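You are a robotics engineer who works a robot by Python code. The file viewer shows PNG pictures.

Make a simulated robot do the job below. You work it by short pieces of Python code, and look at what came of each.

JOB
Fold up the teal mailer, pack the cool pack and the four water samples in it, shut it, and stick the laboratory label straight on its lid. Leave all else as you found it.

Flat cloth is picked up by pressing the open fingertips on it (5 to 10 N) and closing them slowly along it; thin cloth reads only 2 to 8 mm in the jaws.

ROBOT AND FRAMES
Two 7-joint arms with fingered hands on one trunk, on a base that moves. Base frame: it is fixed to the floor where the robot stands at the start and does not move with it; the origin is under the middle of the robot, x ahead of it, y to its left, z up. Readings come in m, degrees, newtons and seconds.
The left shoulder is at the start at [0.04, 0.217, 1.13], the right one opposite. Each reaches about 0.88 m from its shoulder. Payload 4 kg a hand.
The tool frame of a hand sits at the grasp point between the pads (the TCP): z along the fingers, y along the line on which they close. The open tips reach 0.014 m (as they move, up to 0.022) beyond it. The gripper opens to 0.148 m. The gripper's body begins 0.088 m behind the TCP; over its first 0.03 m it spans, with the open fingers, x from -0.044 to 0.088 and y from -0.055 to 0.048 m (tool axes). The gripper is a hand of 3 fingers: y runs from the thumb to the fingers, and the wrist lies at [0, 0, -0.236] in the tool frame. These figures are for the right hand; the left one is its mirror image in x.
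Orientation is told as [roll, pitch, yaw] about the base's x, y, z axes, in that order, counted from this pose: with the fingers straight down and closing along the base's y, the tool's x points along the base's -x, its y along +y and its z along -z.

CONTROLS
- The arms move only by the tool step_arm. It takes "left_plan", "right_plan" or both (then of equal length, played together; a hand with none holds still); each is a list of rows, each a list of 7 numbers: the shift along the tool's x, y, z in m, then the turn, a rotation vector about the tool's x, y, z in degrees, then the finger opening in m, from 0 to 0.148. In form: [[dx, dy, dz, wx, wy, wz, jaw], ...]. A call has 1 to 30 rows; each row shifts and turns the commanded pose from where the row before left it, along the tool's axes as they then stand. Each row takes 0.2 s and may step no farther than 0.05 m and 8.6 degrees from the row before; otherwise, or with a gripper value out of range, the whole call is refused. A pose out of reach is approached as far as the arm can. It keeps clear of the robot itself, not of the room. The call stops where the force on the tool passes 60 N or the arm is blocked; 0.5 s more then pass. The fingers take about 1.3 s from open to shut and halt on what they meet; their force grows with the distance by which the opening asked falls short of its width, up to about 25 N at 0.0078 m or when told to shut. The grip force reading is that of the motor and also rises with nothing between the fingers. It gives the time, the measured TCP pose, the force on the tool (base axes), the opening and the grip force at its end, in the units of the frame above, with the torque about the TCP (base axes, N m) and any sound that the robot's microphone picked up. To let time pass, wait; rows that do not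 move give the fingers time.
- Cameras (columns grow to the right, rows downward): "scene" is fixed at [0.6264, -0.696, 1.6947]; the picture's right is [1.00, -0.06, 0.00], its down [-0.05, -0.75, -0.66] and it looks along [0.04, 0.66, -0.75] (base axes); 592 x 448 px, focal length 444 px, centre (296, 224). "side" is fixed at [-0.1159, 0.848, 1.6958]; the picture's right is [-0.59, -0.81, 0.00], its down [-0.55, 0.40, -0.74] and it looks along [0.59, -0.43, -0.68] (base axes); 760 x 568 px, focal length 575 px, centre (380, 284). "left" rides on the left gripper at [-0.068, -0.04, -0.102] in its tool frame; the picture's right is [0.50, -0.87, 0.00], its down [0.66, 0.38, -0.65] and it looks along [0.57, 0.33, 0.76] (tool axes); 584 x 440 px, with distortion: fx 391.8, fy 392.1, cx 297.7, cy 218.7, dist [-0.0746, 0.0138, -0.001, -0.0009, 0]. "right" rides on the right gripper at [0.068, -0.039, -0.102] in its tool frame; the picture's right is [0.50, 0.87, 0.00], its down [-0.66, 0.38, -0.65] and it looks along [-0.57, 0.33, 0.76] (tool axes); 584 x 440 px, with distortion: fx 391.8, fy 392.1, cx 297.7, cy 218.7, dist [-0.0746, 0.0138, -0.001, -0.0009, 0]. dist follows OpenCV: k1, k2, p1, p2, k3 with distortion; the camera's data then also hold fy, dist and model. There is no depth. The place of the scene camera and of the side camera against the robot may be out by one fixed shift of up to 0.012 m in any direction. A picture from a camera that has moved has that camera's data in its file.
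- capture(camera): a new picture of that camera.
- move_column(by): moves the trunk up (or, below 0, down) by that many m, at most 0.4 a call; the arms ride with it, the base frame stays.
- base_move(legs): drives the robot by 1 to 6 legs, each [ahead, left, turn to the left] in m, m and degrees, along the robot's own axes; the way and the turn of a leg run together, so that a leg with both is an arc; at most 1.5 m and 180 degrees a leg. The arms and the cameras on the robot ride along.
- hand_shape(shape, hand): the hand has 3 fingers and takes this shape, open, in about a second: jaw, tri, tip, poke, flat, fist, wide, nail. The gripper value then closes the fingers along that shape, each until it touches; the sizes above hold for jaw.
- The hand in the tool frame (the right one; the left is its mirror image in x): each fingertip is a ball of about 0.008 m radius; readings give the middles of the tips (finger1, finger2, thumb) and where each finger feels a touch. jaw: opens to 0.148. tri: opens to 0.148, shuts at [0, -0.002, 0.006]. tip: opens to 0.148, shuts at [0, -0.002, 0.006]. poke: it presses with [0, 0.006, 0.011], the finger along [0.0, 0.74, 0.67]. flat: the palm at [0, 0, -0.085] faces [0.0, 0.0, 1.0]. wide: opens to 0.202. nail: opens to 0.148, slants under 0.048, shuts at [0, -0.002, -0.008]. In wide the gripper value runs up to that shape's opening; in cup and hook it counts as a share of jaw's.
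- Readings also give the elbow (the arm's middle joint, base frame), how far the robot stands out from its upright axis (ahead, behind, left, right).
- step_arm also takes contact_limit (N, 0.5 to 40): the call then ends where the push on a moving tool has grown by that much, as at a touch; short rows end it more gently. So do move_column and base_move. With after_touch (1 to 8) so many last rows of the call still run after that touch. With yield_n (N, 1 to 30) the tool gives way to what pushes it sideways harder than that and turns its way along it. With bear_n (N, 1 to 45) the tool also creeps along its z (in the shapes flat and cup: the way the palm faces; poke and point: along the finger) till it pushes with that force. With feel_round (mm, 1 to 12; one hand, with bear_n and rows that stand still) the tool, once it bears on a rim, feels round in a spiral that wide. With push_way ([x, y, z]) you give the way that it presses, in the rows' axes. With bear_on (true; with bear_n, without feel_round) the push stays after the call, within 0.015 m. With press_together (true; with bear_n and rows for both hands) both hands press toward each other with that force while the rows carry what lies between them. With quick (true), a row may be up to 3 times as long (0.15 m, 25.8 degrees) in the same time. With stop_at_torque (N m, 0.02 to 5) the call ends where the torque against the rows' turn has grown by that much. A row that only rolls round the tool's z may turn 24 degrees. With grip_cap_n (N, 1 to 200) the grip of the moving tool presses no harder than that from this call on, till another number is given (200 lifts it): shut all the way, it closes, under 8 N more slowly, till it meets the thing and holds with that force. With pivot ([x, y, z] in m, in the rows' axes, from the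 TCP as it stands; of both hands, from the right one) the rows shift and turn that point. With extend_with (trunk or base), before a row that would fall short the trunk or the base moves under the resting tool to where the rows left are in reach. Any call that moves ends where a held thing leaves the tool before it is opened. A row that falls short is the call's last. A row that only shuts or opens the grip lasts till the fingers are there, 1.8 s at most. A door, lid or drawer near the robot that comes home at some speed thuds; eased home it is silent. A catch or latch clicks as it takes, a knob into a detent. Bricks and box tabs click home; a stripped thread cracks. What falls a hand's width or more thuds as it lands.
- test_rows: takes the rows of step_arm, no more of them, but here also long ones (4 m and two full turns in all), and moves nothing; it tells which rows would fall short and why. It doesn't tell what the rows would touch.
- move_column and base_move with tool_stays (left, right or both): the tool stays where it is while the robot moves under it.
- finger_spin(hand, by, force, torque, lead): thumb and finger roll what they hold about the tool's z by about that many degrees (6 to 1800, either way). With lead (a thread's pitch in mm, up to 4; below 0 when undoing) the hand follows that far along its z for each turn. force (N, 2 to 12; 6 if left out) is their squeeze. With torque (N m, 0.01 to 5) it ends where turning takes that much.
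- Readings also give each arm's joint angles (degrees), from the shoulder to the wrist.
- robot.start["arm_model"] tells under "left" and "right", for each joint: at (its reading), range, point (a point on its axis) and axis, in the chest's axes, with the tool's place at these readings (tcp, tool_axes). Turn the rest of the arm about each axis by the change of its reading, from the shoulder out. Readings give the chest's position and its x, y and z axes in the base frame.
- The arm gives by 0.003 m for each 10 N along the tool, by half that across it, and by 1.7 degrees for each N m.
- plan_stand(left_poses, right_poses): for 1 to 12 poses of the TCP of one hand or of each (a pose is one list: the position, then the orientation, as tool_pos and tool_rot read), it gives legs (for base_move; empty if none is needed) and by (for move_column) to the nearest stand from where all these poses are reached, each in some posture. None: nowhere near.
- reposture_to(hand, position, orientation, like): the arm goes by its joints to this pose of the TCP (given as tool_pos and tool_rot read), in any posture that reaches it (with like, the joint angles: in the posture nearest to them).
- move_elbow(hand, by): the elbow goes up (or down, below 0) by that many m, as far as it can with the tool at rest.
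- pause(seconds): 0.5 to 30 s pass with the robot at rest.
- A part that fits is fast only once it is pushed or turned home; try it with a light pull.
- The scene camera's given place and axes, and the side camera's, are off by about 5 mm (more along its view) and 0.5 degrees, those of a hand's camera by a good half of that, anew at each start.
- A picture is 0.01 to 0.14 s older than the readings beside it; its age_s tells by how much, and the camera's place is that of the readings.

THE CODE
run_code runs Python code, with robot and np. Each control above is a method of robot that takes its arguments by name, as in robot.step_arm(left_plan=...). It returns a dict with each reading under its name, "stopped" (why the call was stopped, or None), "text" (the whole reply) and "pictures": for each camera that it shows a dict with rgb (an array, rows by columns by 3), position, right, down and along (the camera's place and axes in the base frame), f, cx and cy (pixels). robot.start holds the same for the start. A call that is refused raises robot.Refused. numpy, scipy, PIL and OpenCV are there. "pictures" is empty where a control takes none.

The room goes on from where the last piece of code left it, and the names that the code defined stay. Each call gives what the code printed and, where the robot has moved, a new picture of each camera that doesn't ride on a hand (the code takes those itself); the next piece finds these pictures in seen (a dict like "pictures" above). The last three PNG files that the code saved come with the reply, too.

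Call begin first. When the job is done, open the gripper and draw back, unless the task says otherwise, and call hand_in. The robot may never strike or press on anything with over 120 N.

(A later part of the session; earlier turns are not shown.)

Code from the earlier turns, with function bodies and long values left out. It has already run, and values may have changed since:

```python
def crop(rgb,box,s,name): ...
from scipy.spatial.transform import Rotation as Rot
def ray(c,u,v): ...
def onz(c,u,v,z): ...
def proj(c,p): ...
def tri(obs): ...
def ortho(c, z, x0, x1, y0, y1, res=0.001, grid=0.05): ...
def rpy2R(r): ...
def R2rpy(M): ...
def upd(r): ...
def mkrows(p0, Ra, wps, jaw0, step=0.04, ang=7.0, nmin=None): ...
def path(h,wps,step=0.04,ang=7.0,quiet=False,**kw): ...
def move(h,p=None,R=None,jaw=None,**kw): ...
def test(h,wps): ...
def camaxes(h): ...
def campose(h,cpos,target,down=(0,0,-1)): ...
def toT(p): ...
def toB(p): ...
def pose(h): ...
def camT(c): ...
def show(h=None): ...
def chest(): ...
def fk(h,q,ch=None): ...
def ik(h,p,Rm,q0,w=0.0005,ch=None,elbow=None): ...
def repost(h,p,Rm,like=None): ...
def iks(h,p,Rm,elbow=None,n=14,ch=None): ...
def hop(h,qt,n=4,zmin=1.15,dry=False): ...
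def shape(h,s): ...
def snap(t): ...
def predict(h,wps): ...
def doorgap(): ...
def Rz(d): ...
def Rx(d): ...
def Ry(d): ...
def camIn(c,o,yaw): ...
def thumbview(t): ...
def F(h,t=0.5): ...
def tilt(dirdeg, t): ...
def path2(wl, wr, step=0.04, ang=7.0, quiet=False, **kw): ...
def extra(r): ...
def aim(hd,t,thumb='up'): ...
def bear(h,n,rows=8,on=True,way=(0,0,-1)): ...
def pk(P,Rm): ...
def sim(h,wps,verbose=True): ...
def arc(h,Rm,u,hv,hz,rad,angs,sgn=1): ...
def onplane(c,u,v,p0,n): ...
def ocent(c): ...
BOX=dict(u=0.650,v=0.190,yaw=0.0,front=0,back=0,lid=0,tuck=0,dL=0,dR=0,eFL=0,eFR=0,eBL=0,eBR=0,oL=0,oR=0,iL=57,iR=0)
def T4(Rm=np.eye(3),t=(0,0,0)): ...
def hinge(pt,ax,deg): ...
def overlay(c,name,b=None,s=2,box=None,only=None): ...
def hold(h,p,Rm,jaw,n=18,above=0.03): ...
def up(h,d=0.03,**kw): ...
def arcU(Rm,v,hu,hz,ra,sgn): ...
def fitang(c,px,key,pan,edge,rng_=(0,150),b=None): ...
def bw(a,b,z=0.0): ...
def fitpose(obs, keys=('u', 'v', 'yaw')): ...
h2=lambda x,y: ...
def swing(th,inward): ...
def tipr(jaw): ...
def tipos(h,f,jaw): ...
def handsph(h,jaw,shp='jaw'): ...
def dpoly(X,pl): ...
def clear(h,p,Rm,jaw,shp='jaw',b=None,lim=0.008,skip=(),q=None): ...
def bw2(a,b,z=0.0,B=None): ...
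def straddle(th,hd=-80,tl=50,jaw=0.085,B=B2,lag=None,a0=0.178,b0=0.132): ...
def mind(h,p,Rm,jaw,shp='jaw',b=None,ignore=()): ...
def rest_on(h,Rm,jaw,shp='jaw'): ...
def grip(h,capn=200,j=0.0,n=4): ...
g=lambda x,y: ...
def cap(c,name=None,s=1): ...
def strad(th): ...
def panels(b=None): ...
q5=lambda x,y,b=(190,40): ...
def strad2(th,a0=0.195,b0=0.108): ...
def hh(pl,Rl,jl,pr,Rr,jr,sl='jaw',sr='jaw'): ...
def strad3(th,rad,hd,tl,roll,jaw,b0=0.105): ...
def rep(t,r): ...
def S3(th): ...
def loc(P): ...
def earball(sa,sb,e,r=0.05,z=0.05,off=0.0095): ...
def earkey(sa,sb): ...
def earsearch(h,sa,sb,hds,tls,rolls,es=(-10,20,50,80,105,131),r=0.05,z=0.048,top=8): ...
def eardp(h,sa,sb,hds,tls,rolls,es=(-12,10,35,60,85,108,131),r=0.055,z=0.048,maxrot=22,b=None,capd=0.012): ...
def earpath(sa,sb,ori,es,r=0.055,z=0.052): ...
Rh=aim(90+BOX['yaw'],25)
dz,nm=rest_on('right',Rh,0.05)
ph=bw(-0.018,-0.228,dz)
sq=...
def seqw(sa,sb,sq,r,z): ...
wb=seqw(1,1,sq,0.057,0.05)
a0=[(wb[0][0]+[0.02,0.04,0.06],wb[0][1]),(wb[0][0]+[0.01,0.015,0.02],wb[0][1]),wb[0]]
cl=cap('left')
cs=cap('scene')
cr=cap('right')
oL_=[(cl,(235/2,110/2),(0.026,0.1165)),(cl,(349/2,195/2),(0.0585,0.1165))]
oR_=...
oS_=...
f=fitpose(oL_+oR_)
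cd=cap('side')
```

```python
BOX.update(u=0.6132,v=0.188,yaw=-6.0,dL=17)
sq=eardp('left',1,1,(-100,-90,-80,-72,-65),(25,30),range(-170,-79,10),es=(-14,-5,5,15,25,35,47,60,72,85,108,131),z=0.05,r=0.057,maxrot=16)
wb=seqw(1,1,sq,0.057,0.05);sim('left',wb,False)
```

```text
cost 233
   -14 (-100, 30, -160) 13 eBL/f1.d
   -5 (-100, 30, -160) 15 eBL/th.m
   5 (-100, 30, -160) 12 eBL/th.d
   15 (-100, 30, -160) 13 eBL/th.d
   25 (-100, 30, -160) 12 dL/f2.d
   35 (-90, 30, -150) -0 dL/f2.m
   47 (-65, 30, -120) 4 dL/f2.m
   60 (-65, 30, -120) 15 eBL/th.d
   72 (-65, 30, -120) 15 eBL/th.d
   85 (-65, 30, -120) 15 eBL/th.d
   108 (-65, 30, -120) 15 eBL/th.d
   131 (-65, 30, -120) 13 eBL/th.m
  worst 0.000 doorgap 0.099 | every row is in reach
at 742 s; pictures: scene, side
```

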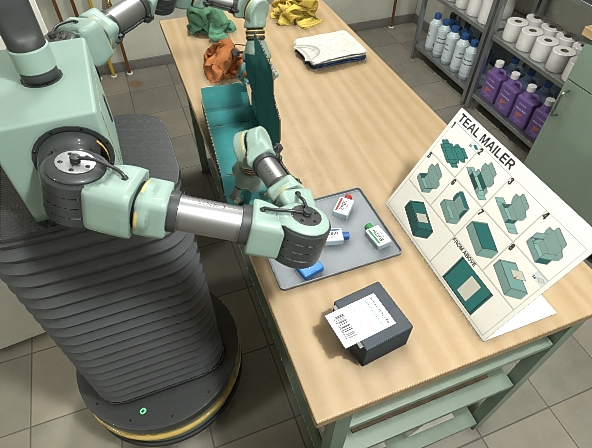

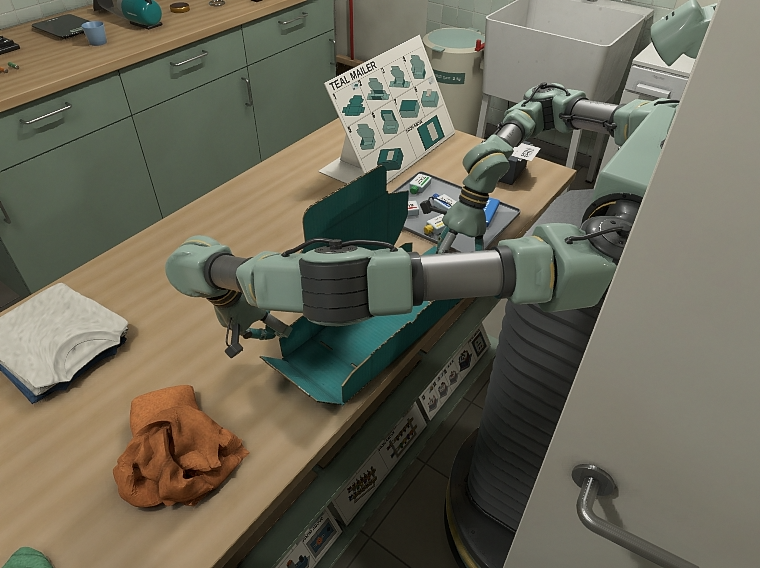

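```python
for (e,o),w in list(zip(sq,wb))[:8]:
    r=path('left',[w],step=0.005,ang=5,quiet=True);rep(e,r)
    if r['stopped']: break
cl=cap('left');overlay(cl,'a.png',b={'eBL':60},s=2);cs=cap('scene');overlay(cs,'b.png',b={'eBL':60},s=5,box=(180,10,320,150))
```

```text
-14 None [-0.4 -0.4 -0.1] [-1.9 -2.7 32.6] None [[0.0263, 0.02, 0.0151], [-0.0256, 0.0195, 0.0147], None]
-5 None [-0.8  1.1 -1.7] [-2.3 -2.7 34.2] None [[0.0257, 0.0204, 0.0145], [-0.0251, 0.0198, 0.0146], None]
5 None [0.9 0.  0.1] [-2.4 -2.3 31.9] None [[0.0253, 0.0202, 0.0142], [-0.0262, 0.0201, 0.0132], None]
15 None [ 1.2 -0.7 -0.1] [-2.1 -3.1 33.4] [None, None, [-0.0049, 0.0035, 0.0074]] [[0.0259, 0.0201, 0.0153], [-0.0253, 0.0201, 0.0145], None]
25 None [ 0.4 -0.4  0.3] [-2.4 -3.9 34. ] [None, None, [-0.0042, 0.0053, 0.0083]] [[0.0247, 0.0199, 0.0154], [-0.0248, 0.0204, 0.0147], None]
35 None [1.4 0.9 0.3] [-1.9 -3.5 33.5] [None, None, [-0.0035, 0.0061, 0.0074]] [[0.0252, 0.0202, 0.015], [-0.0246, 0.0199, 0.0155], None]
47 None [2.3 2.5 0.9] [-2.8 -2.9 32.6] [None, [0.0363, 0.0301, -0.0316], [-0.0033, 0.0056, 0.0069]] [[0.0253, 0.0196, 0.0153], [-0.0248, 0.0204, 0.0155], None]
60 None [3.7 8.4 4.4] [-1.7 -4.4 33.6] [None, [0.0328, 0.0287, -0.0259], [-0.0027, 0.0013, 0.0104]] [[0.0253, 0.0202, 0.0148], [-0.0259, 0.0201, 0.0147], None]
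at 751 s; pictures: scene, side, a.png, b.png
```

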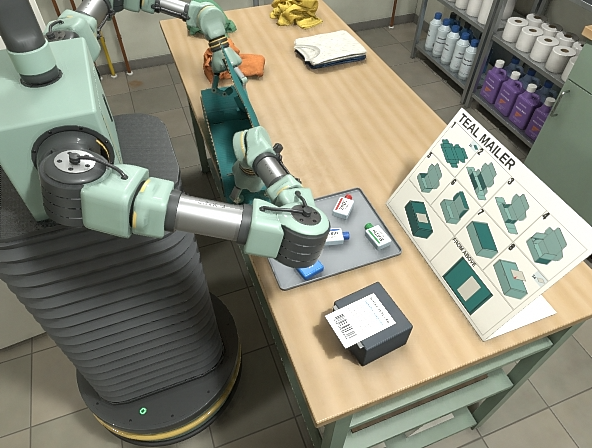

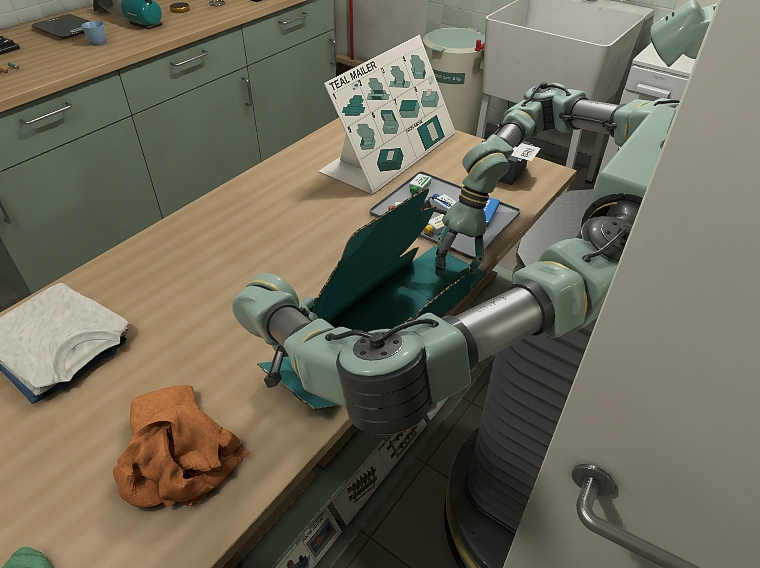

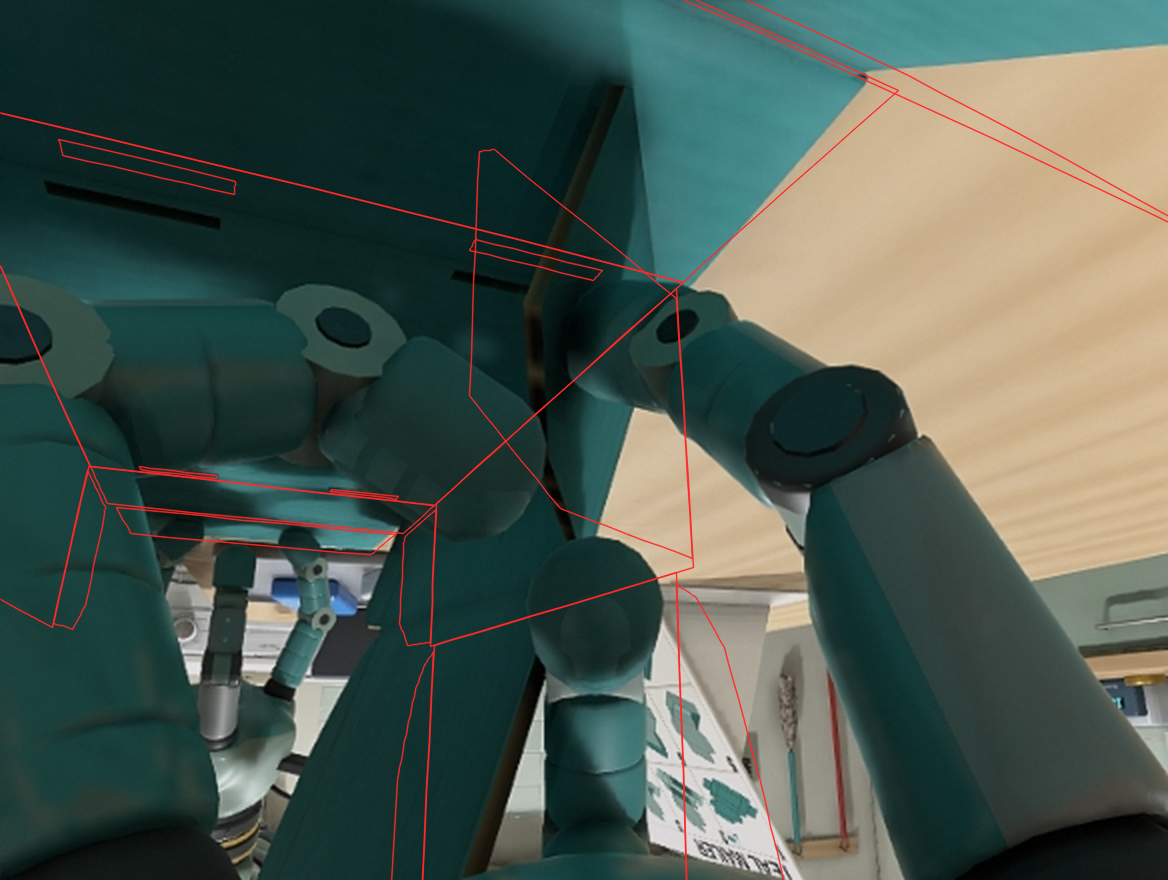

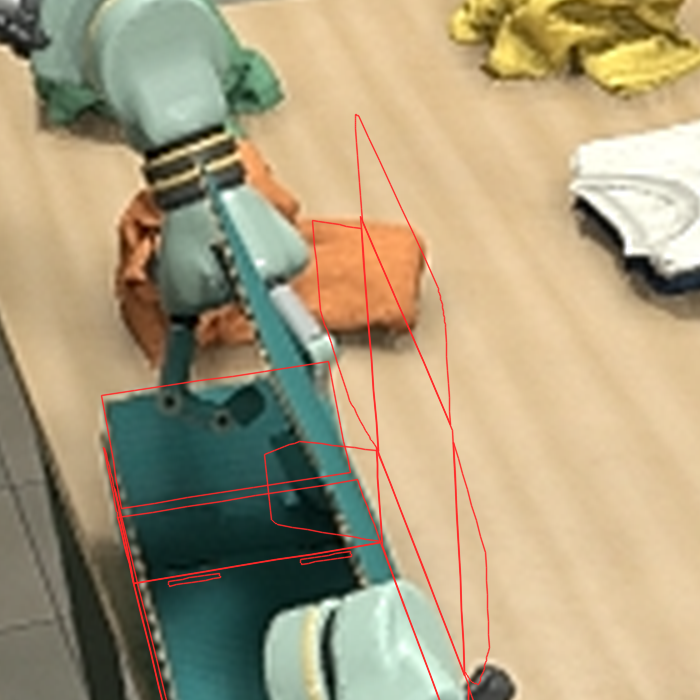

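```python
for (e,o),w in list(zip(sq,wb))[:7][::-1]:
    if e in (5,-5): continue
    r=path('left',[w],step=0.008,ang=6,quiet=True);rep(e,r)
    if r['stopped']: break
move('left',wb[0][0]+[0.008,0.012,0.0],wb[0][1],quiet=True)
cl=cap('left');overlay(cl,'a.png',s=2);cs=cap('scene');overlay(cs,'b.png',s=5,box=(180,10,320,150));cd=cap('side');overlay(cd,'c.png',s=3,box=(150,100,520,430))
```

```text
47 None [2.3 1.6 1. ] [-3.  -3.5 33.8] [None, [0.0353, 0.0297, -0.0289], [-0.003, 0.0088, 0.006]] [[0.0252, 0.0197, 0.0151], [-0.0257, 0.0201, 0.0159], None]
35 None [0.8 0.2 0.9] [-2.6 -3.4 32.7] [None, None, [-0.004, 0.0062, 0.0078]] [[0.0261, 0.0193, 0.0152], [-0.0247, 0.0205, 0.0152], None]
25 None [ 0.7  0.3 -0.3] [-3.3 -2.8 33.1] None [[0.0252, 0.0194, 0.0137], [-0.0258, 0.0207, 0.0137], None]
15 None [-0.4  1.3 -0.3] [-2.1 -3.6 33.3] None [[0.0246, 0.0197, 0.0147], [-0.0261, 0.0203, 0.0154], None]
-14 None [-0.9  0.4 -0.3] [-1.2 -3.  33.3] None [[0.0249, 0.0206, 0.0147], [-0.0266, 0.02, 0.0149], None]
at 757 s; pictures: scene, side, a.png, b.png, c.png
```

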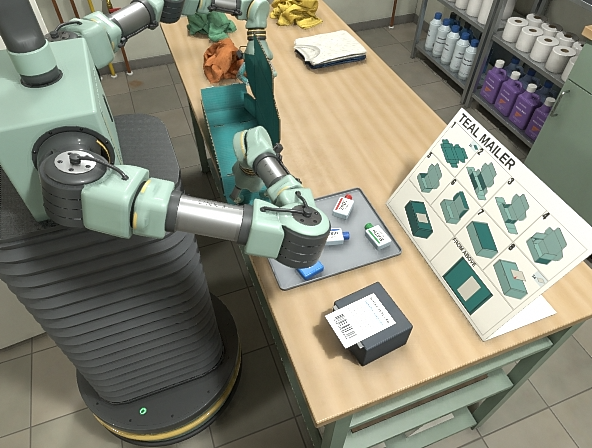

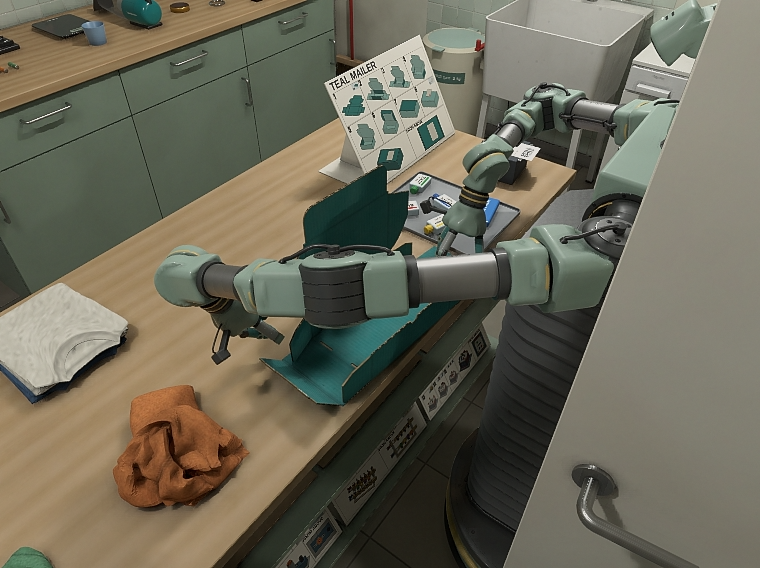

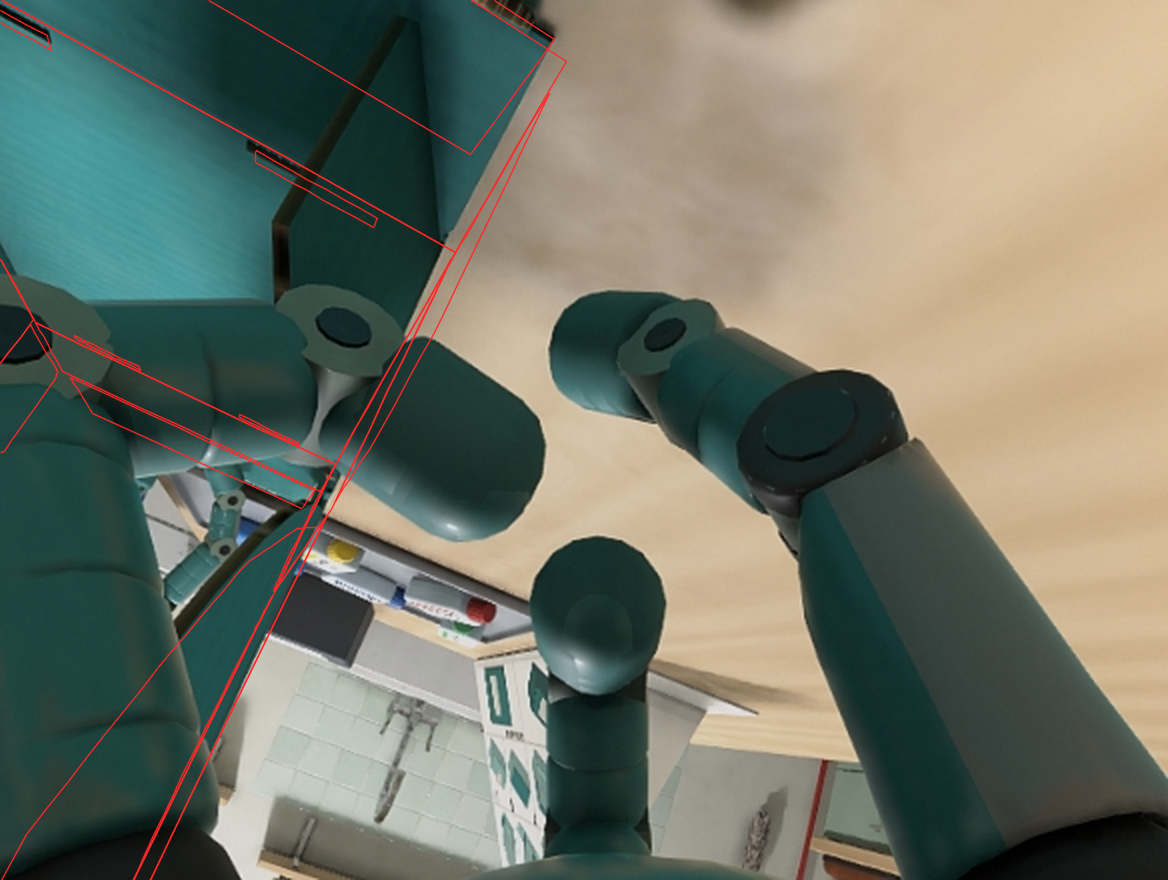

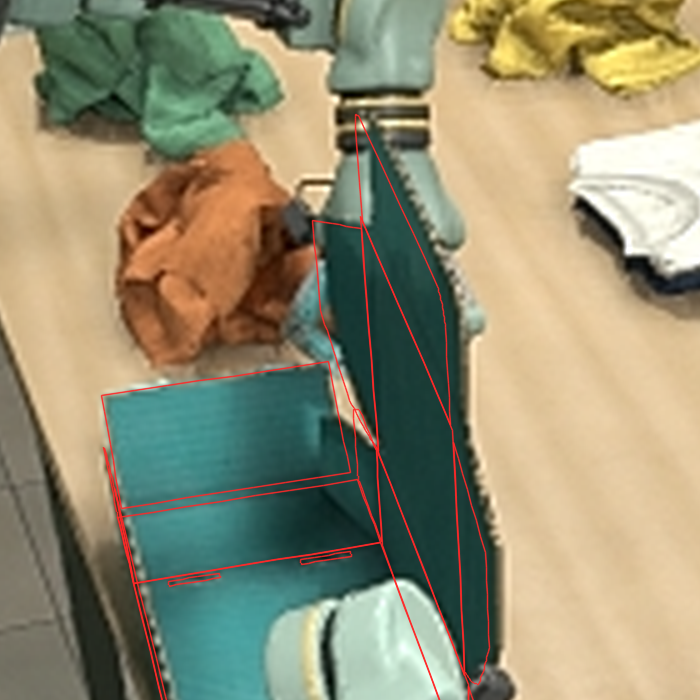

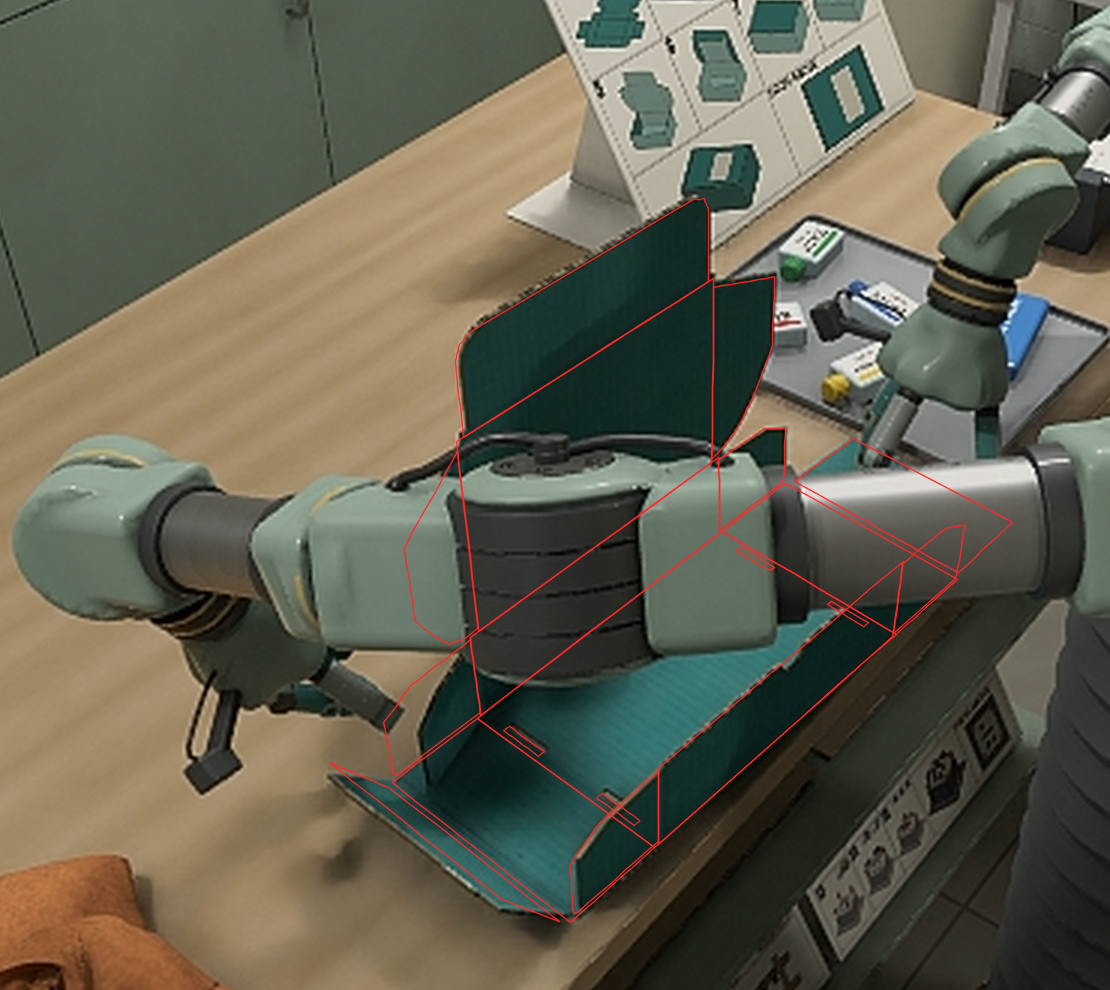

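```python
print(fitang(cl,[(405/2,18/2),(275/2,222/2)],'eBL','eBL',(2,3),(0,60)),fitang(cd,[(150+428/3,100+785/3),(150+421/3,100+738/3)],'eBL','eBL',(2,3),(0,60)))
BOX.update(eBL=24)
Rv=rpy2R((0,0,BOX['yaw']+90))
for jw in (0.08,0.1):
  for a0 in (-0.005,0.0,0.005,0.01):
    dz,nm=rest_on('right',Rv,jw);p=bw(a0,-0.05,dz);print(jw,a0,clear('right',p,Rv,jw,skip=('base',),lim=0.02).replace('table/','t/'))
sim('right',[(bw(0,-0.15,0.12),rpy2R((0,0,130))),(bw(-0.005,-0.05,0.12),Rv),(p,Rv)])
for z,r_ in ((0.05,0.06),(0.042,0.06)):
    sq=eardp('left',1,1,(-80,-72,-65,-58),(25,30,35),range(-150,-69,10),es=(12,24,35,47,60,72,85,108,131),z=z,r=r_,maxrot=16,b={'back':90})
```

```text
(21.5, 2.924891494864808) (22.0, 0.3656389656899075)
0.08 -0.005 t/f1.tip:3 t/f2.tip:3 t/th.tip:3 t/f1.d:6 t/f2.d:6 t/th.d:6 back/th.m:7 lid/th.m:11 back/th.p:14 lid/th.p:14 back/th.d:19
0.08 0.0 back/th.m:2 t/f1.tip:3 t/f2.tip:3 t/th.tip:3 t/f1.d:6 t/f2.d:6 t/th.d:6 lid/th.m:7 back/th.p:9 lid/th.p:9 back/th.d:14 dR/cam:17 lid/cam:19
0.08 0.005 back/th.m:-3 t/f1.tip:3 t/f2.tip:3 t/th.tip:3 lid/th.m:4 back/th.p:4 lid/th.p:4 t/f1.d:6 t/f2.d:6 t/th.d:6 back/th.d:9 dR/cam:12 lid/cam:15 back/th.tip:17 tuck/wrist:19
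0.08 0.01 back/th.m:-8 back/th.p:-1 lid/th.p:-1 lid/th.m:1 t/f1.tip:3 t/f2.tip:3 t/th.tip:3 back/th.d:4 t/f1.d:6 t/f2.d:6 t/th.d:6 dR/cam:7 lid/cam:10 back/th.tip:12 tuck/wrist:14 lid/palm:16 lid/wrist:20
0.1 -0.005 t/f1.tip:3 t/f2.tip:3 t/th.tip:3 back/th.m:5 t/f1.d:7 t/f2.d:7 t/th.d:7 lid/th.m:9 back/th.d:11 back/th.p:12 lid/th.p:12 oR/f1.d:14 oR/f1.tip:15 back/th.tip:17
0.1 0.0 back/th.m:-0 t/f1.tip:3 t/f2.tip:3 t/th.tip:3 lid/th.m:5 back/th.d:6 t/f1.d:7 t/f2.d:7 t/th.d:7 back/th.p:7 lid/th.p:7 back/th.tip:12 oR/f1.d:14 oR/f1.tip:15 dR/cam:17 lid/cam:19
0.1 0.005 back/th.m:-5 back/th.d:1 lid/th.m:2 back/th.p:2 lid/th.p:2 t/f1.tip:3 t/f2.tip:3 t/th.tip:3 t/f1.d:7 t/f2.d:7 t/th.d:7 back/th.tip:7 dR/cam:12 oR/f1.d:14 oR/f1.tip:15 lid/cam:15 tuck/wrist:19
0.1 0.01 back/th.m:-10 back/th.d:-4 back/th.p:-3 lid/th.p:-3 lid/th.m:0 back/th.tip:2 t/f1.tip:3 t/f2.tip:3 t/th.tip:3 t/f1.d:7 t/f2.d:7 t/th.d:7 dR/cam:7 lid/cam:10 tuck/wrist:14 oR/f1.d:14 oR/f1.tip:15 lid/palm:16 lid/wrist:20
   q [  92    2  -90  100 -123  109   23] el [ 0.61 -0.24  1.2 ] err 0.000
   q [  88  -14  -86   79 -131  116   61] el [ 0.59 -0.14  1.18] err 0.000
   q [  77  -14  -92   73 -136  107   60] el [ 0.58 -0.14  1.11] err 0.000
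  worst 0.000 doorgap 9.000 | every row is in reach
cost 179
   12 (-80, 30, -120) 4 dL/f2.m
   24 (-58, 30, -90) 2 dL/f2.m
   35 (-58, 25, -90) 11 dL/palm
   47 (-65, 25, -100) 13 dL/palm
   60 (-65, 25, -100) 13 dL/palm
   72 (-65, 25, -100) 15 dL/palm
   85 (-65, 25, -100) 14 eBL/th.d
   108 (-58, 30, -100) 14 eBL/th.d
   131 (-58, 35, -100) 11 eBL/th.m
cost 171
   12 (-80, 35, -130) 12 eBL/f1.d
   24 (-80, 35, -130) 2 dL/f2.m
   35 (-72, 35, -110) 4 dL/f2.m
   47 (-72, 35, -110) 11 eBL/f2.d
   60 (-72, 35, -110) 11 eBL/f2.d
   72 (-72, 35, -110) 12 eBL/f2.d
   85 (-72, 35, -110) 12 eBL/f2.d
   108 (-65, 30, -110) 12 eBL/f2.d
   131 (-58, 30, -110) 12 eBL/th.m
at 757 s; pictures: scene, side
```

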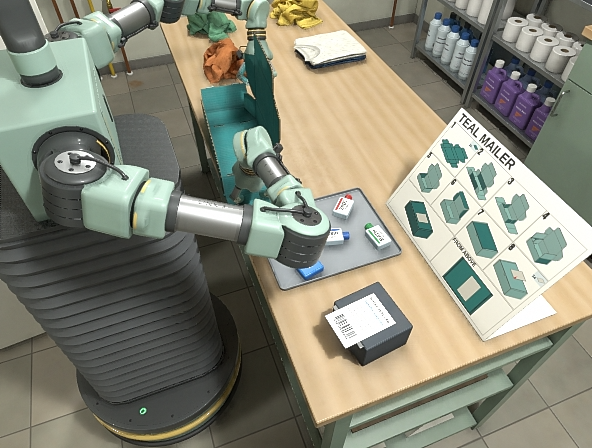

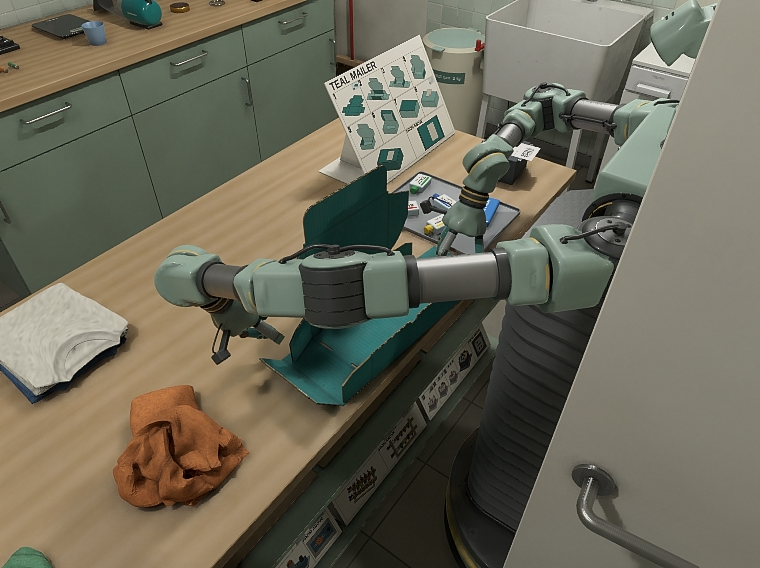

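```python
up('right',0.10)
path('right',[(bw(-0.008,-0.15,0.125),rpy2R((0,0,130)),0.06),(bw(-0.01,-0.05,0.12),Rv,0.08)],quiet=True)
cs=cap('scene');cr=cap('right');overlay(cr,'a.png',s=2);overlay(cs,'b.png',s=4,box=(160,0,370,240))
nm,X0,rad=handsph('left',0,'poke');idx=[i for i,n in enumerate(nm) if n.startswith('f2')]
for o in [(-58,30,-90),(-65,30,-100),(-72,35,-110),(-65,35,-80),(-50,30,-90)]:
  for e in (14,24,35):
    Rm=aim(o[0]+BOX['yaw'],o[1])@Rz(o[2]);p=pk(earball(1,1,e,0.06,0.046),Rm);X=loc(p+X0@Rm.T)
    print(o,e,[tuple((X[idx[i]]*1000).round().astype(int).tolist()) for i in (0,4,8,12)],clear('left',p,Rm,0,'poke',b={'eBL':max(e,22)},lim=0.008))
```

```text
(-58, 30, -90) 14 [(49, 183, 146), (58, 146, 123), (66, 158, 91), (64, 181, 88)] dL/f2.m:-5 dL/f2.p:-0 iL/f1.m:1 dL/f2.d:2 iL/f1.p:7 eBL/th.tip:8
(-58, 30, -90) 24 [(39, 181, 146), (48, 144, 123), (55, 156, 91), (54, 179, 88)] eBL/th.tip:-1 eBL/th.d:1 iL/f1.m:3 dL/f2.m:5 dL/f2.d:7 iL/f1.p:8
(-58, 30, -90) 35 [(28, 177, 146), (37, 140, 123), (44, 152, 91), (43, 175, 88)] eBL/th.tip:-1 eBL/th.d:2 iL/f1.m:6
(-65, 30, -100) 14 [(57, 186, 147), (65, 149, 125), (70, 160, 92), (67, 182, 88)] dL/f2.m:-11 dL/f2.p:-8 dL/f2.d:2 iL/f1.m:4 eBL/th.tip:8
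(-65, 30, -100) 24 [(46, 184, 147), (55, 147, 125), (59, 158, 92), (57, 180, 88)] eBL/th.tip:-1 dL/f2.m:-0 eBL/th.d:2 dL/f2.p:2 dL/f2.d:4 iL/f1.m:5
(-65, 30, -100) 35 [(35, 180, 147), (44, 143, 125), (48, 154, 92), (46, 176, 88)] eBL/th.tip:-1 eBL/th.d:2
(-72, 35, -110) 14 [(62, 197, 146), (71, 158, 128), (73, 165, 95), (70, 187, 88)] dL/f2.m:-7 dL/f2.p:-7 iL/f1.m:2 dL/f2.d:5 iL/f1.p:6 eBL/th.tip:8
(-72, 35, -110) 24 [(52, 196, 146), (60, 156, 128), (62, 163, 95), (59, 185, 88)] dL/f2.m:-5 dL/f2.p:-5 eBL/th.tip:-1 eBL/th.d:2 iL/f1.m:4 dL/f2.d:5 iL/f1.p:7
(-72, 35, -110) 35 [(40, 192, 146), (49, 152, 128), (51, 159, 95), (48, 181, 88)] eBL/th.tip:-1 eBL/th.d:2 dL/f2.m:6 dL/f2.p:6 iL/f1.m:7
(-65, 35, -80) 14 [(39, 194, 142), (41, 155, 120), (55, 163, 90), (60, 186, 86)] iL/f1.m:-9 iL/f1.p:-2 iL/f1.d:1 eBL/th.tip:8
(-65, 35, -80) 24 [(29, 192, 142), (30, 153, 120), (44, 162, 90), (50, 184, 86)] iL/f1.m:-10 iL/f1.p:-4 eBL/th.tip:-1 eBL/th.d:2 iL/f1.d:2
(-65, 35, -80) 35 [(18, 188, 142), (20, 149, 120), (33, 157, 90), (39, 180, 86)] iL/f1.m:-9 iL/f1.p:-6 eBL/th.tip:-1 eBL/th.d:2 iL/f1.d:6
(-50, 30, -90) 14 [(49, 179, 146), (63, 144, 123), (69, 157, 91), (64, 180, 88)] dL/f2.m:-8 dL/f2.p:-3 dL/f2.d:0 eBL/th.tip:8
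(-50, 30, -90) 24 [(38, 177, 146), (53, 142, 123), (58, 155, 91), (54, 178, 88)] eBL/th.tip:-1 eBL/th.d:1 dL/f2.m:1 dL/f2.d:4 dL/f2.p:8
(-50, 30, -90) 35 [(28, 173, 146), (42, 138, 123), (47, 151, 91), (43, 174, 88)] eBL/th.tip:-1 eBL/th.d:2
at 763 s; pictures: scene, side, a.png, b.png
```

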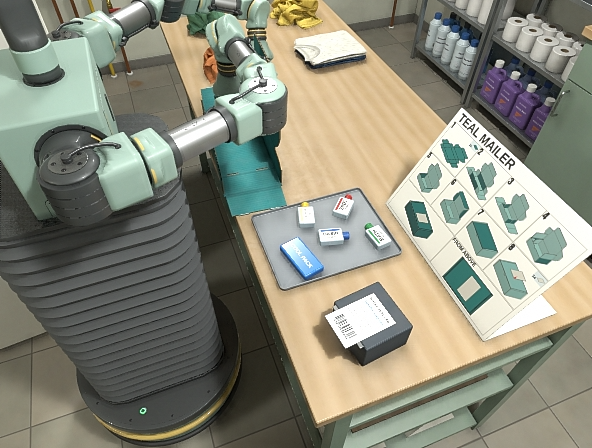

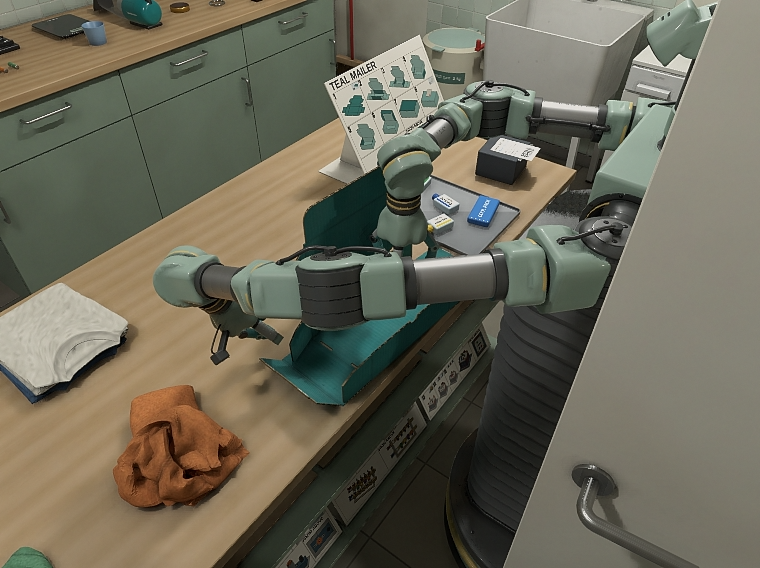

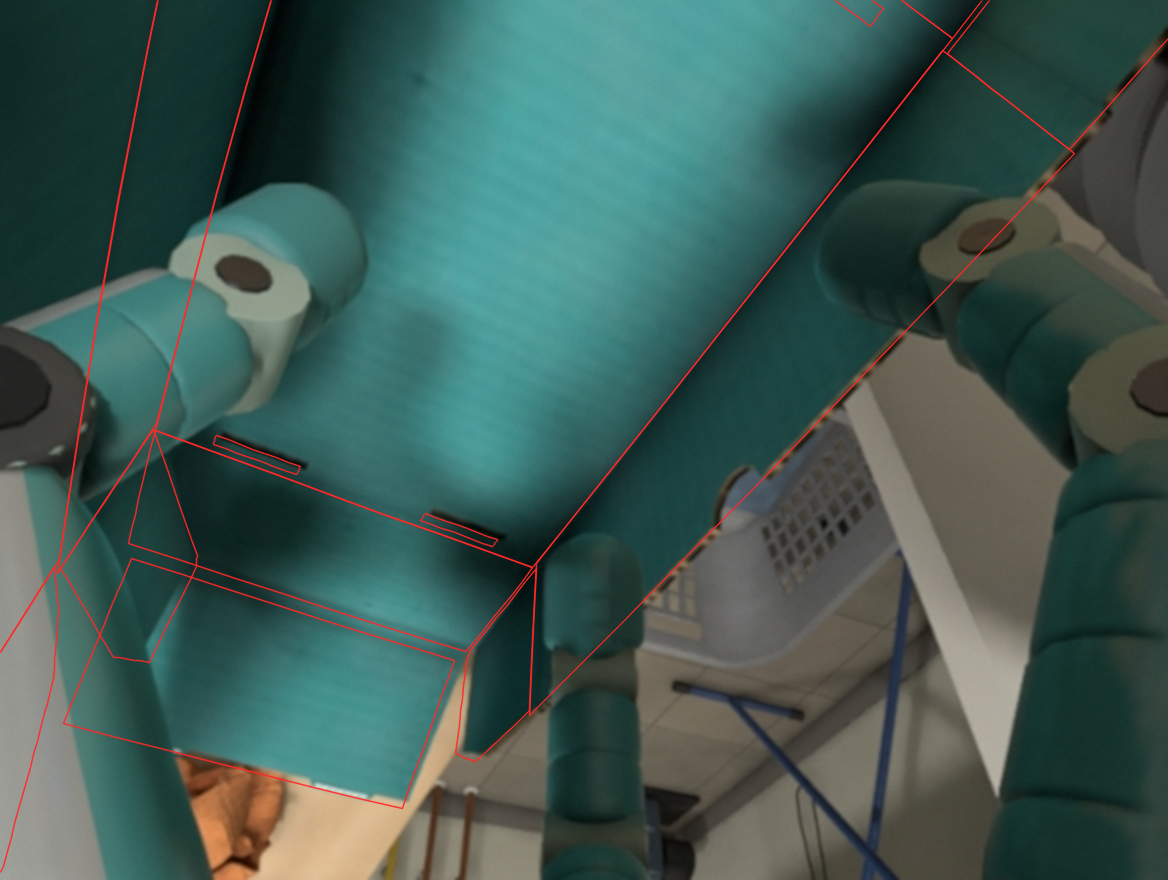

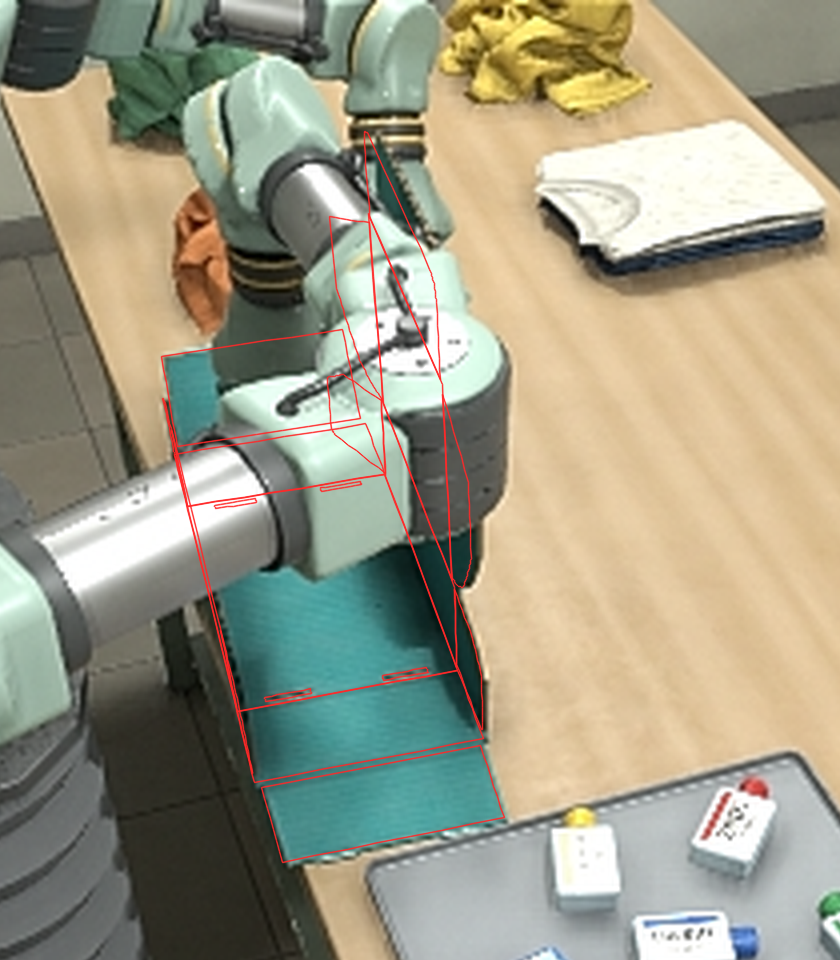

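```python
BOX.update(u=0.6132,v=0.185,yaw=-6.0,eBL=22)
dz,nm=rest_on('right',Rv,0.08)
move('right',bw(-0.006,-0.05,0.04),Rv,quiet=True)
hold('right',bw(0.002,-0.05,dz),Rv,0.08,n=30,above=0.012)
for o in [(-60,27,-80),(-60,24,-80),(-60,24,-75),(-65,24,-80),(-70,24,-85),(-55,24,-75),(-65,20,-75)]:
  print(o)
  for e in (18,35,60,131):
    Rm=aim(o[0]+BOX['yaw'],o[1])@Rz(o[2]);p=pk(earball(1,1,e,0.06,0.052),Rm);X=loc(p+X0@Rm.T)
    print('   ',e,[tuple((X[idx[i]]*1000).round().astype(int).tolist()) for i in (0,4,8)],clear('left',p,Rm,0,'poke',b={'eBL':max(e,22)},lim=0.009))
cs=cap('scene');overlay(cs,'b.png',s=4,box=(160,0,370,240))
```

```text
STOPPED stopped in row 10 (right hand): the force on the tool changed by as much as was asked; the commanded pose now lies on the row's line, as far along as the tool got
R p [0.6102 0.1353 0.8582] r [ 0.3 -0.1 84.2] F [ 1.  -2.8 30.7] w 0.08 g 0.1 el [ 0.58 -0.14  1.12] q [  78  -14  -93   77 -134  105   64]
   touch [[0.0421, 0.024, 0.0144], [-0.0433, 0.0225, 0.0142], [0.0007, -0.0519, 0.0137]]
(-60, 27, -80)
    18 [(40, 178, 150), (44, 143, 125), (55, 156, 94)] iL/f1.m:1 eBL/th.tip:3 dL/f2.m:5 dL/f2.d:5 eBL/th.d:5
    35 [(23, 173, 150), (27, 137, 125), (38, 150, 94)] eBL/th.tip:-1 eBL/th.d:2 iL/f1.m:3
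    60 [(3, 157, 150), (6, 121, 125), (17, 134, 94)] eBL/th.tip:-0 eBL/th.d:2
    131 [(-2, 86, 150), (2, 50, 125), (13, 64, 94)] eBL/th.d:-1 eBL/th.tip:1 eBL/th.m:3
(-60, 24, -80)
    18 [(43, 174, 151), (46, 139, 124), (56, 154, 94)] eBL/th.tip:3 dL/f2.d:4 dL/f2.m:4 dL/palm:4 iL/f1.m:5 eBL/th.d:5 dL/f2.p:8
    35 [(26, 169, 151), (29, 134, 124), (39, 149, 94)] eBL/th.tip:-1 eBL/th.d:2 iL/f1.m:7
    60 [(5, 152, 151), (8, 118, 124), (18, 132, 94)] eBL/th.tip:-0 eBL/th.d:2
    131 [(1, 82, 151), (4, 47, 124), (14, 62, 94)] eBL/th.d:-1 eBL/th.tip:1 eBL/th.m:2
(-60, 24, -75)
    18 [(40, 174, 150), (41, 140, 122), (53, 154, 93)] iL/f1.m:3 eBL/th.tip:3 eBL/th.d:5 dL/palm:6 dL/f2.d:7 dL/f2.m:8
    35 [(23, 169, 150), (24, 135, 122), (36, 149, 93)] eBL/th.tip:-1 eBL/th.d:1 iL/f1.m:5
    60 [(2, 153, 150), (3, 118, 122), (15, 133, 93)] eBL/th.tip:-0 eBL/th.d:2
    131 [(-2, 82, 150), (-1, 48, 122), (11, 62, 93)] eBL/th.d:-2 eBL/th.tip:1 eBL/th.m:1
(-65, 24, -80)
    18 [(43, 176, 151), (43, 142, 124), (54, 155, 94)] iL/f1.m:3 eBL/th.tip:3 dL/palm:5 eBL/th.d:6 dL/f2.d:6 dL/f2.m:6
    35 [(26, 171, 151), (26, 136, 124), (37, 150, 94)] eBL/th.tip:-1 eBL/th.d:2 iL/f1.m:6
    60 [(5, 155, 151), (5, 120, 124), (16, 134, 94)] eBL/th.tip:-0 eBL/th.d:2
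    131 [(1, 84, 151), (1, 49, 124), (12, 63, 94)] eBL/th.d:-2 eBL/th.m:0 eBL/th.tip:1 dL/palm:9
(-70, 24, -85)
    18 [(46, 178, 152), (45, 143, 125), (55, 156, 95)] eBL/th.tip:3 iL/f1.m:3 dL/palm:4 dL/f2.m:5 dL/f2.d:5 eBL/th.d:6 dL/f2.p:6
    35 [(29, 172, 152), (28, 137, 125), (38, 151, 95)] eBL/th.tip:-1 eBL/th.d:2 iL/f1.m:6
    60 [(8, 156, 152), (7, 121, 125), (18, 134, 95)] eBL/th.tip:-0 eBL/th.d:2
    131 [(4, 86, 152), (3, 50, 125), (13, 64, 95)] eBL/th.d:-2 eBL/th.m:-0 eBL/th.tip:1 dL/palm:5 dL/th.p:6
(-55, 24, -75)
    18 [(40, 172, 150), (44, 138, 122), (55, 153, 93)] eBL/th.tip:3 iL/f1.m:5 dL/f2.d:5 eBL/th.d:5 dL/palm:5 dL/f2.m:6
    35 [(23, 166, 150), (27, 132, 122), (38, 148, 93)] eBL/th.tip:-1 eBL/th.d:1 iL/f1.m:7
    60 [(2, 150, 150), (7, 116, 122), (17, 131, 93)] eBL/th.tip:-0 eBL/th.d:2
    131 [(-2, 80, 150), (2, 46, 122), (13, 61, 93)] eBL/th.d:-1 eBL/th.tip:1 eBL/th.m:2
(-65, 20, -75)
    18 [(42, 171, 151), (40, 138, 120), (52, 154, 92)] dL/palm:-0 eBL/th.tip:3 eBL/th.d:5 iL/f1.m:6 dL/f2.d:8
    35 [(25, 166, 151), (22, 133, 120), (35, 148, 92)] eBL/th.tip:-1 eBL/th.d:1 dL/palm:3 iL/f1.m:8
    60 [(5, 149, 151), (2, 117, 120), (14, 132, 92)] eBL/th.tip:-0 eBL/th.d:1 dL/palm:7 dL/th.p:8
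    131 [(0, 79, 151), (-2, 46, 120), (10, 61, 92)] eBL/th.d:-4 eBL/th.m:-2 eBL/th.tip:1 dL/palm:8 dL/th.p:9
at 769 s; pictures: scene, side, b.png
```

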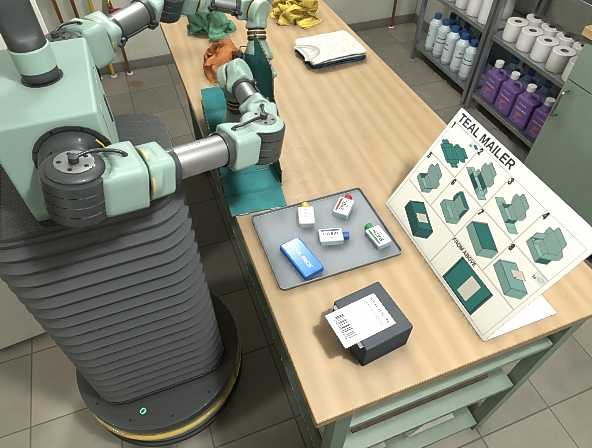

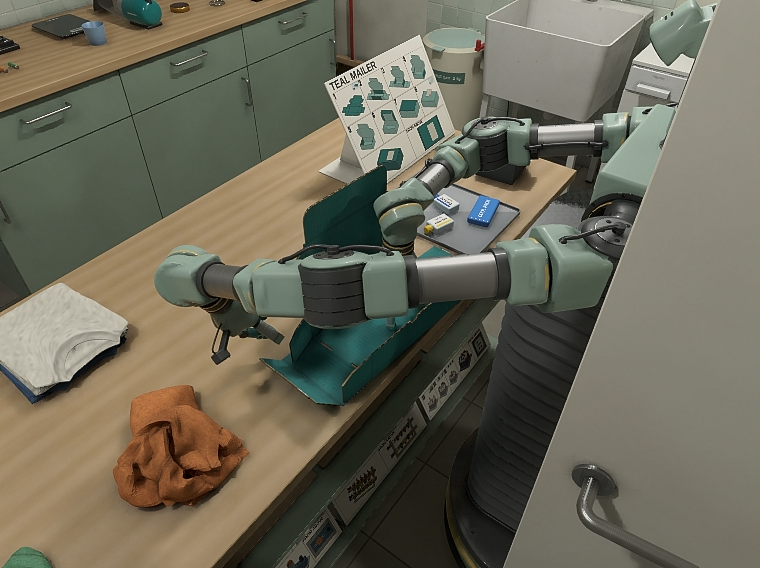

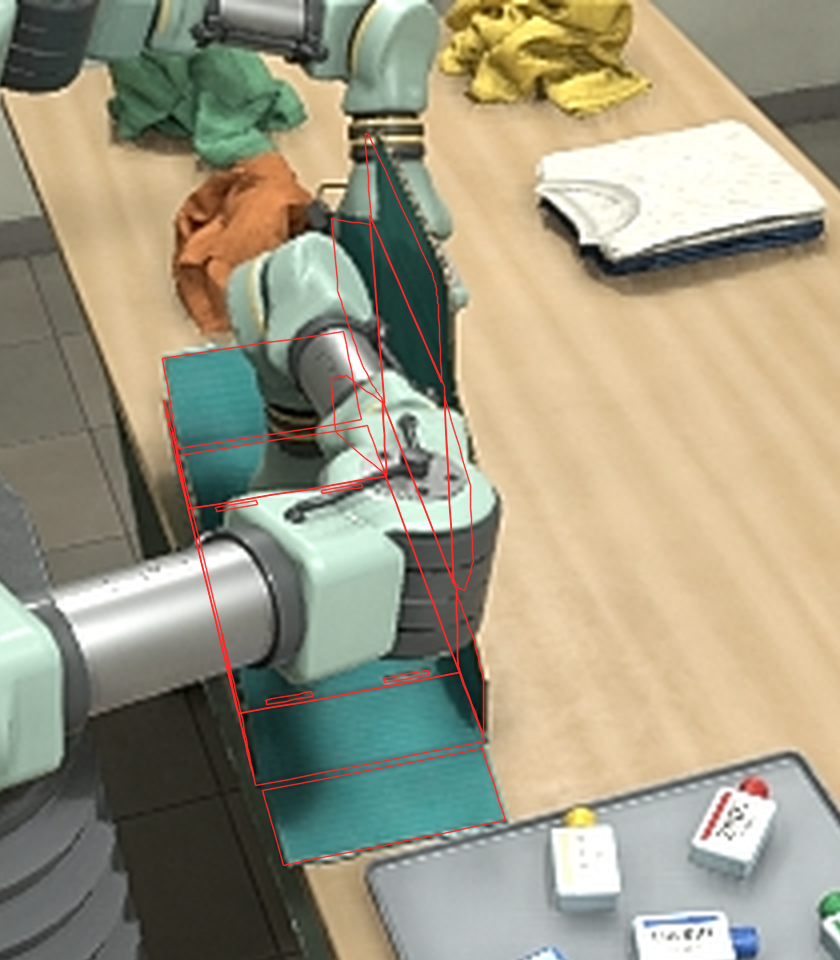

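```python
def O(o): return aim(o[0]+BOX['yaw'],o[1])@Rz(o[2])
def chk(h,wps,jaw,shp,b=None,n=4,start=None,ignore=()):
    p,Rm=start or pose(h);out=[]
    for w in wps:
        rv=Rot.from_matrix(Rm.T@w[1]).as_rotvec();best=(9,None);j1=w[2] if len(w)>2 and w[2] is not None else jaw
        for i in range(1,n+1):
            d=mind(h,p+(np.array(w[0])-p)*i/n,Rm@Rot.from_rotvec(rv*i/n).as_matrix(),jaw+(j1-jaw)*i/n,shp,b,ignore)
            if d[0]<best[0]: best=d
        out.append('%s:%.0f'%(best[1],best[0]*1000));p,Rm=np.array(w[0]),w[1];jaw=j1
    print('  ',' | '.join(out))
R1=O((-60,25,-77));pl,Rl=pose('left')
ap=[(pk(bw(0.115,0.235,0.10),Rl),Rl),(pk(bw(0.10,0.245,0.10),R1),R1),(pk(bw(0.071,0.225,0.085),R1),R1),(pk(bw(0.071,0.195,0.062),R1),R1),(pk(earball(1,1,17,0.06,0.052),R1),R1)]
chk('left',ap,0,'poke')
sq=[(28,(-60,25,-77)),(40,(-60,26,-80)),(55,(-62,27,-88)),(70,(-64,28,-96)),(85,(-65,29,-104)),(100,(-65,30,-110)),(115,(-65,30,-112)),(131,(-65,30,-115))]
wb=seqw(1,1,sq,0.058,0.05);pr,Rr=pose('right')
for (e,o),w in zip(sq,wb): print(e,clear('left',w[0],w[1],0,'poke',b={'eBL':e},lim=0.01),hh(w[0],w[1],0,pr,Rr,0.08,'poke'))
sim('left',ap+wb,False)
```

```text
iL/f1.d:27 | dL/f2.m:24 | dL/f2.m:11 | iL/f1.d:5 | iL/f1.m:2
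28 eBL/th.tip:-1 eBL/th.d:1 iL/f1.m:2 (0.134, 'f2.m', 'palm')
40 eBL/th.tip:-1 eBL/th.d:2 iL/f1.m:6 (0.128, 'f2.m', 'palm')
55 eBL/th.tip:-0 eBL/th.d:2 (0.119, 'f2.m', 'palm')
70 eBL/th.tip:-0 eBL/th.d:2 (0.108, 'f2.m', 'palm')
85 eBL/th.tip:-0 eBL/th.d:2 (0.098, 'f2.m', 'palm')
100 eBL/th.tip:0 eBL/th.d:2 (0.087, 'f2.m', 'palm')
115 eBL/th.tip:0 eBL/th.d:2 (0.075, 'f2.m', 'palm')
131 eBL/th.tip:1 eBL/th.d:1 (0.066, 'f2.m', 'palm')
  worst 0.000 doorgap 0.100 | every row is in reach
at 769 s; pictures: scene, side
```

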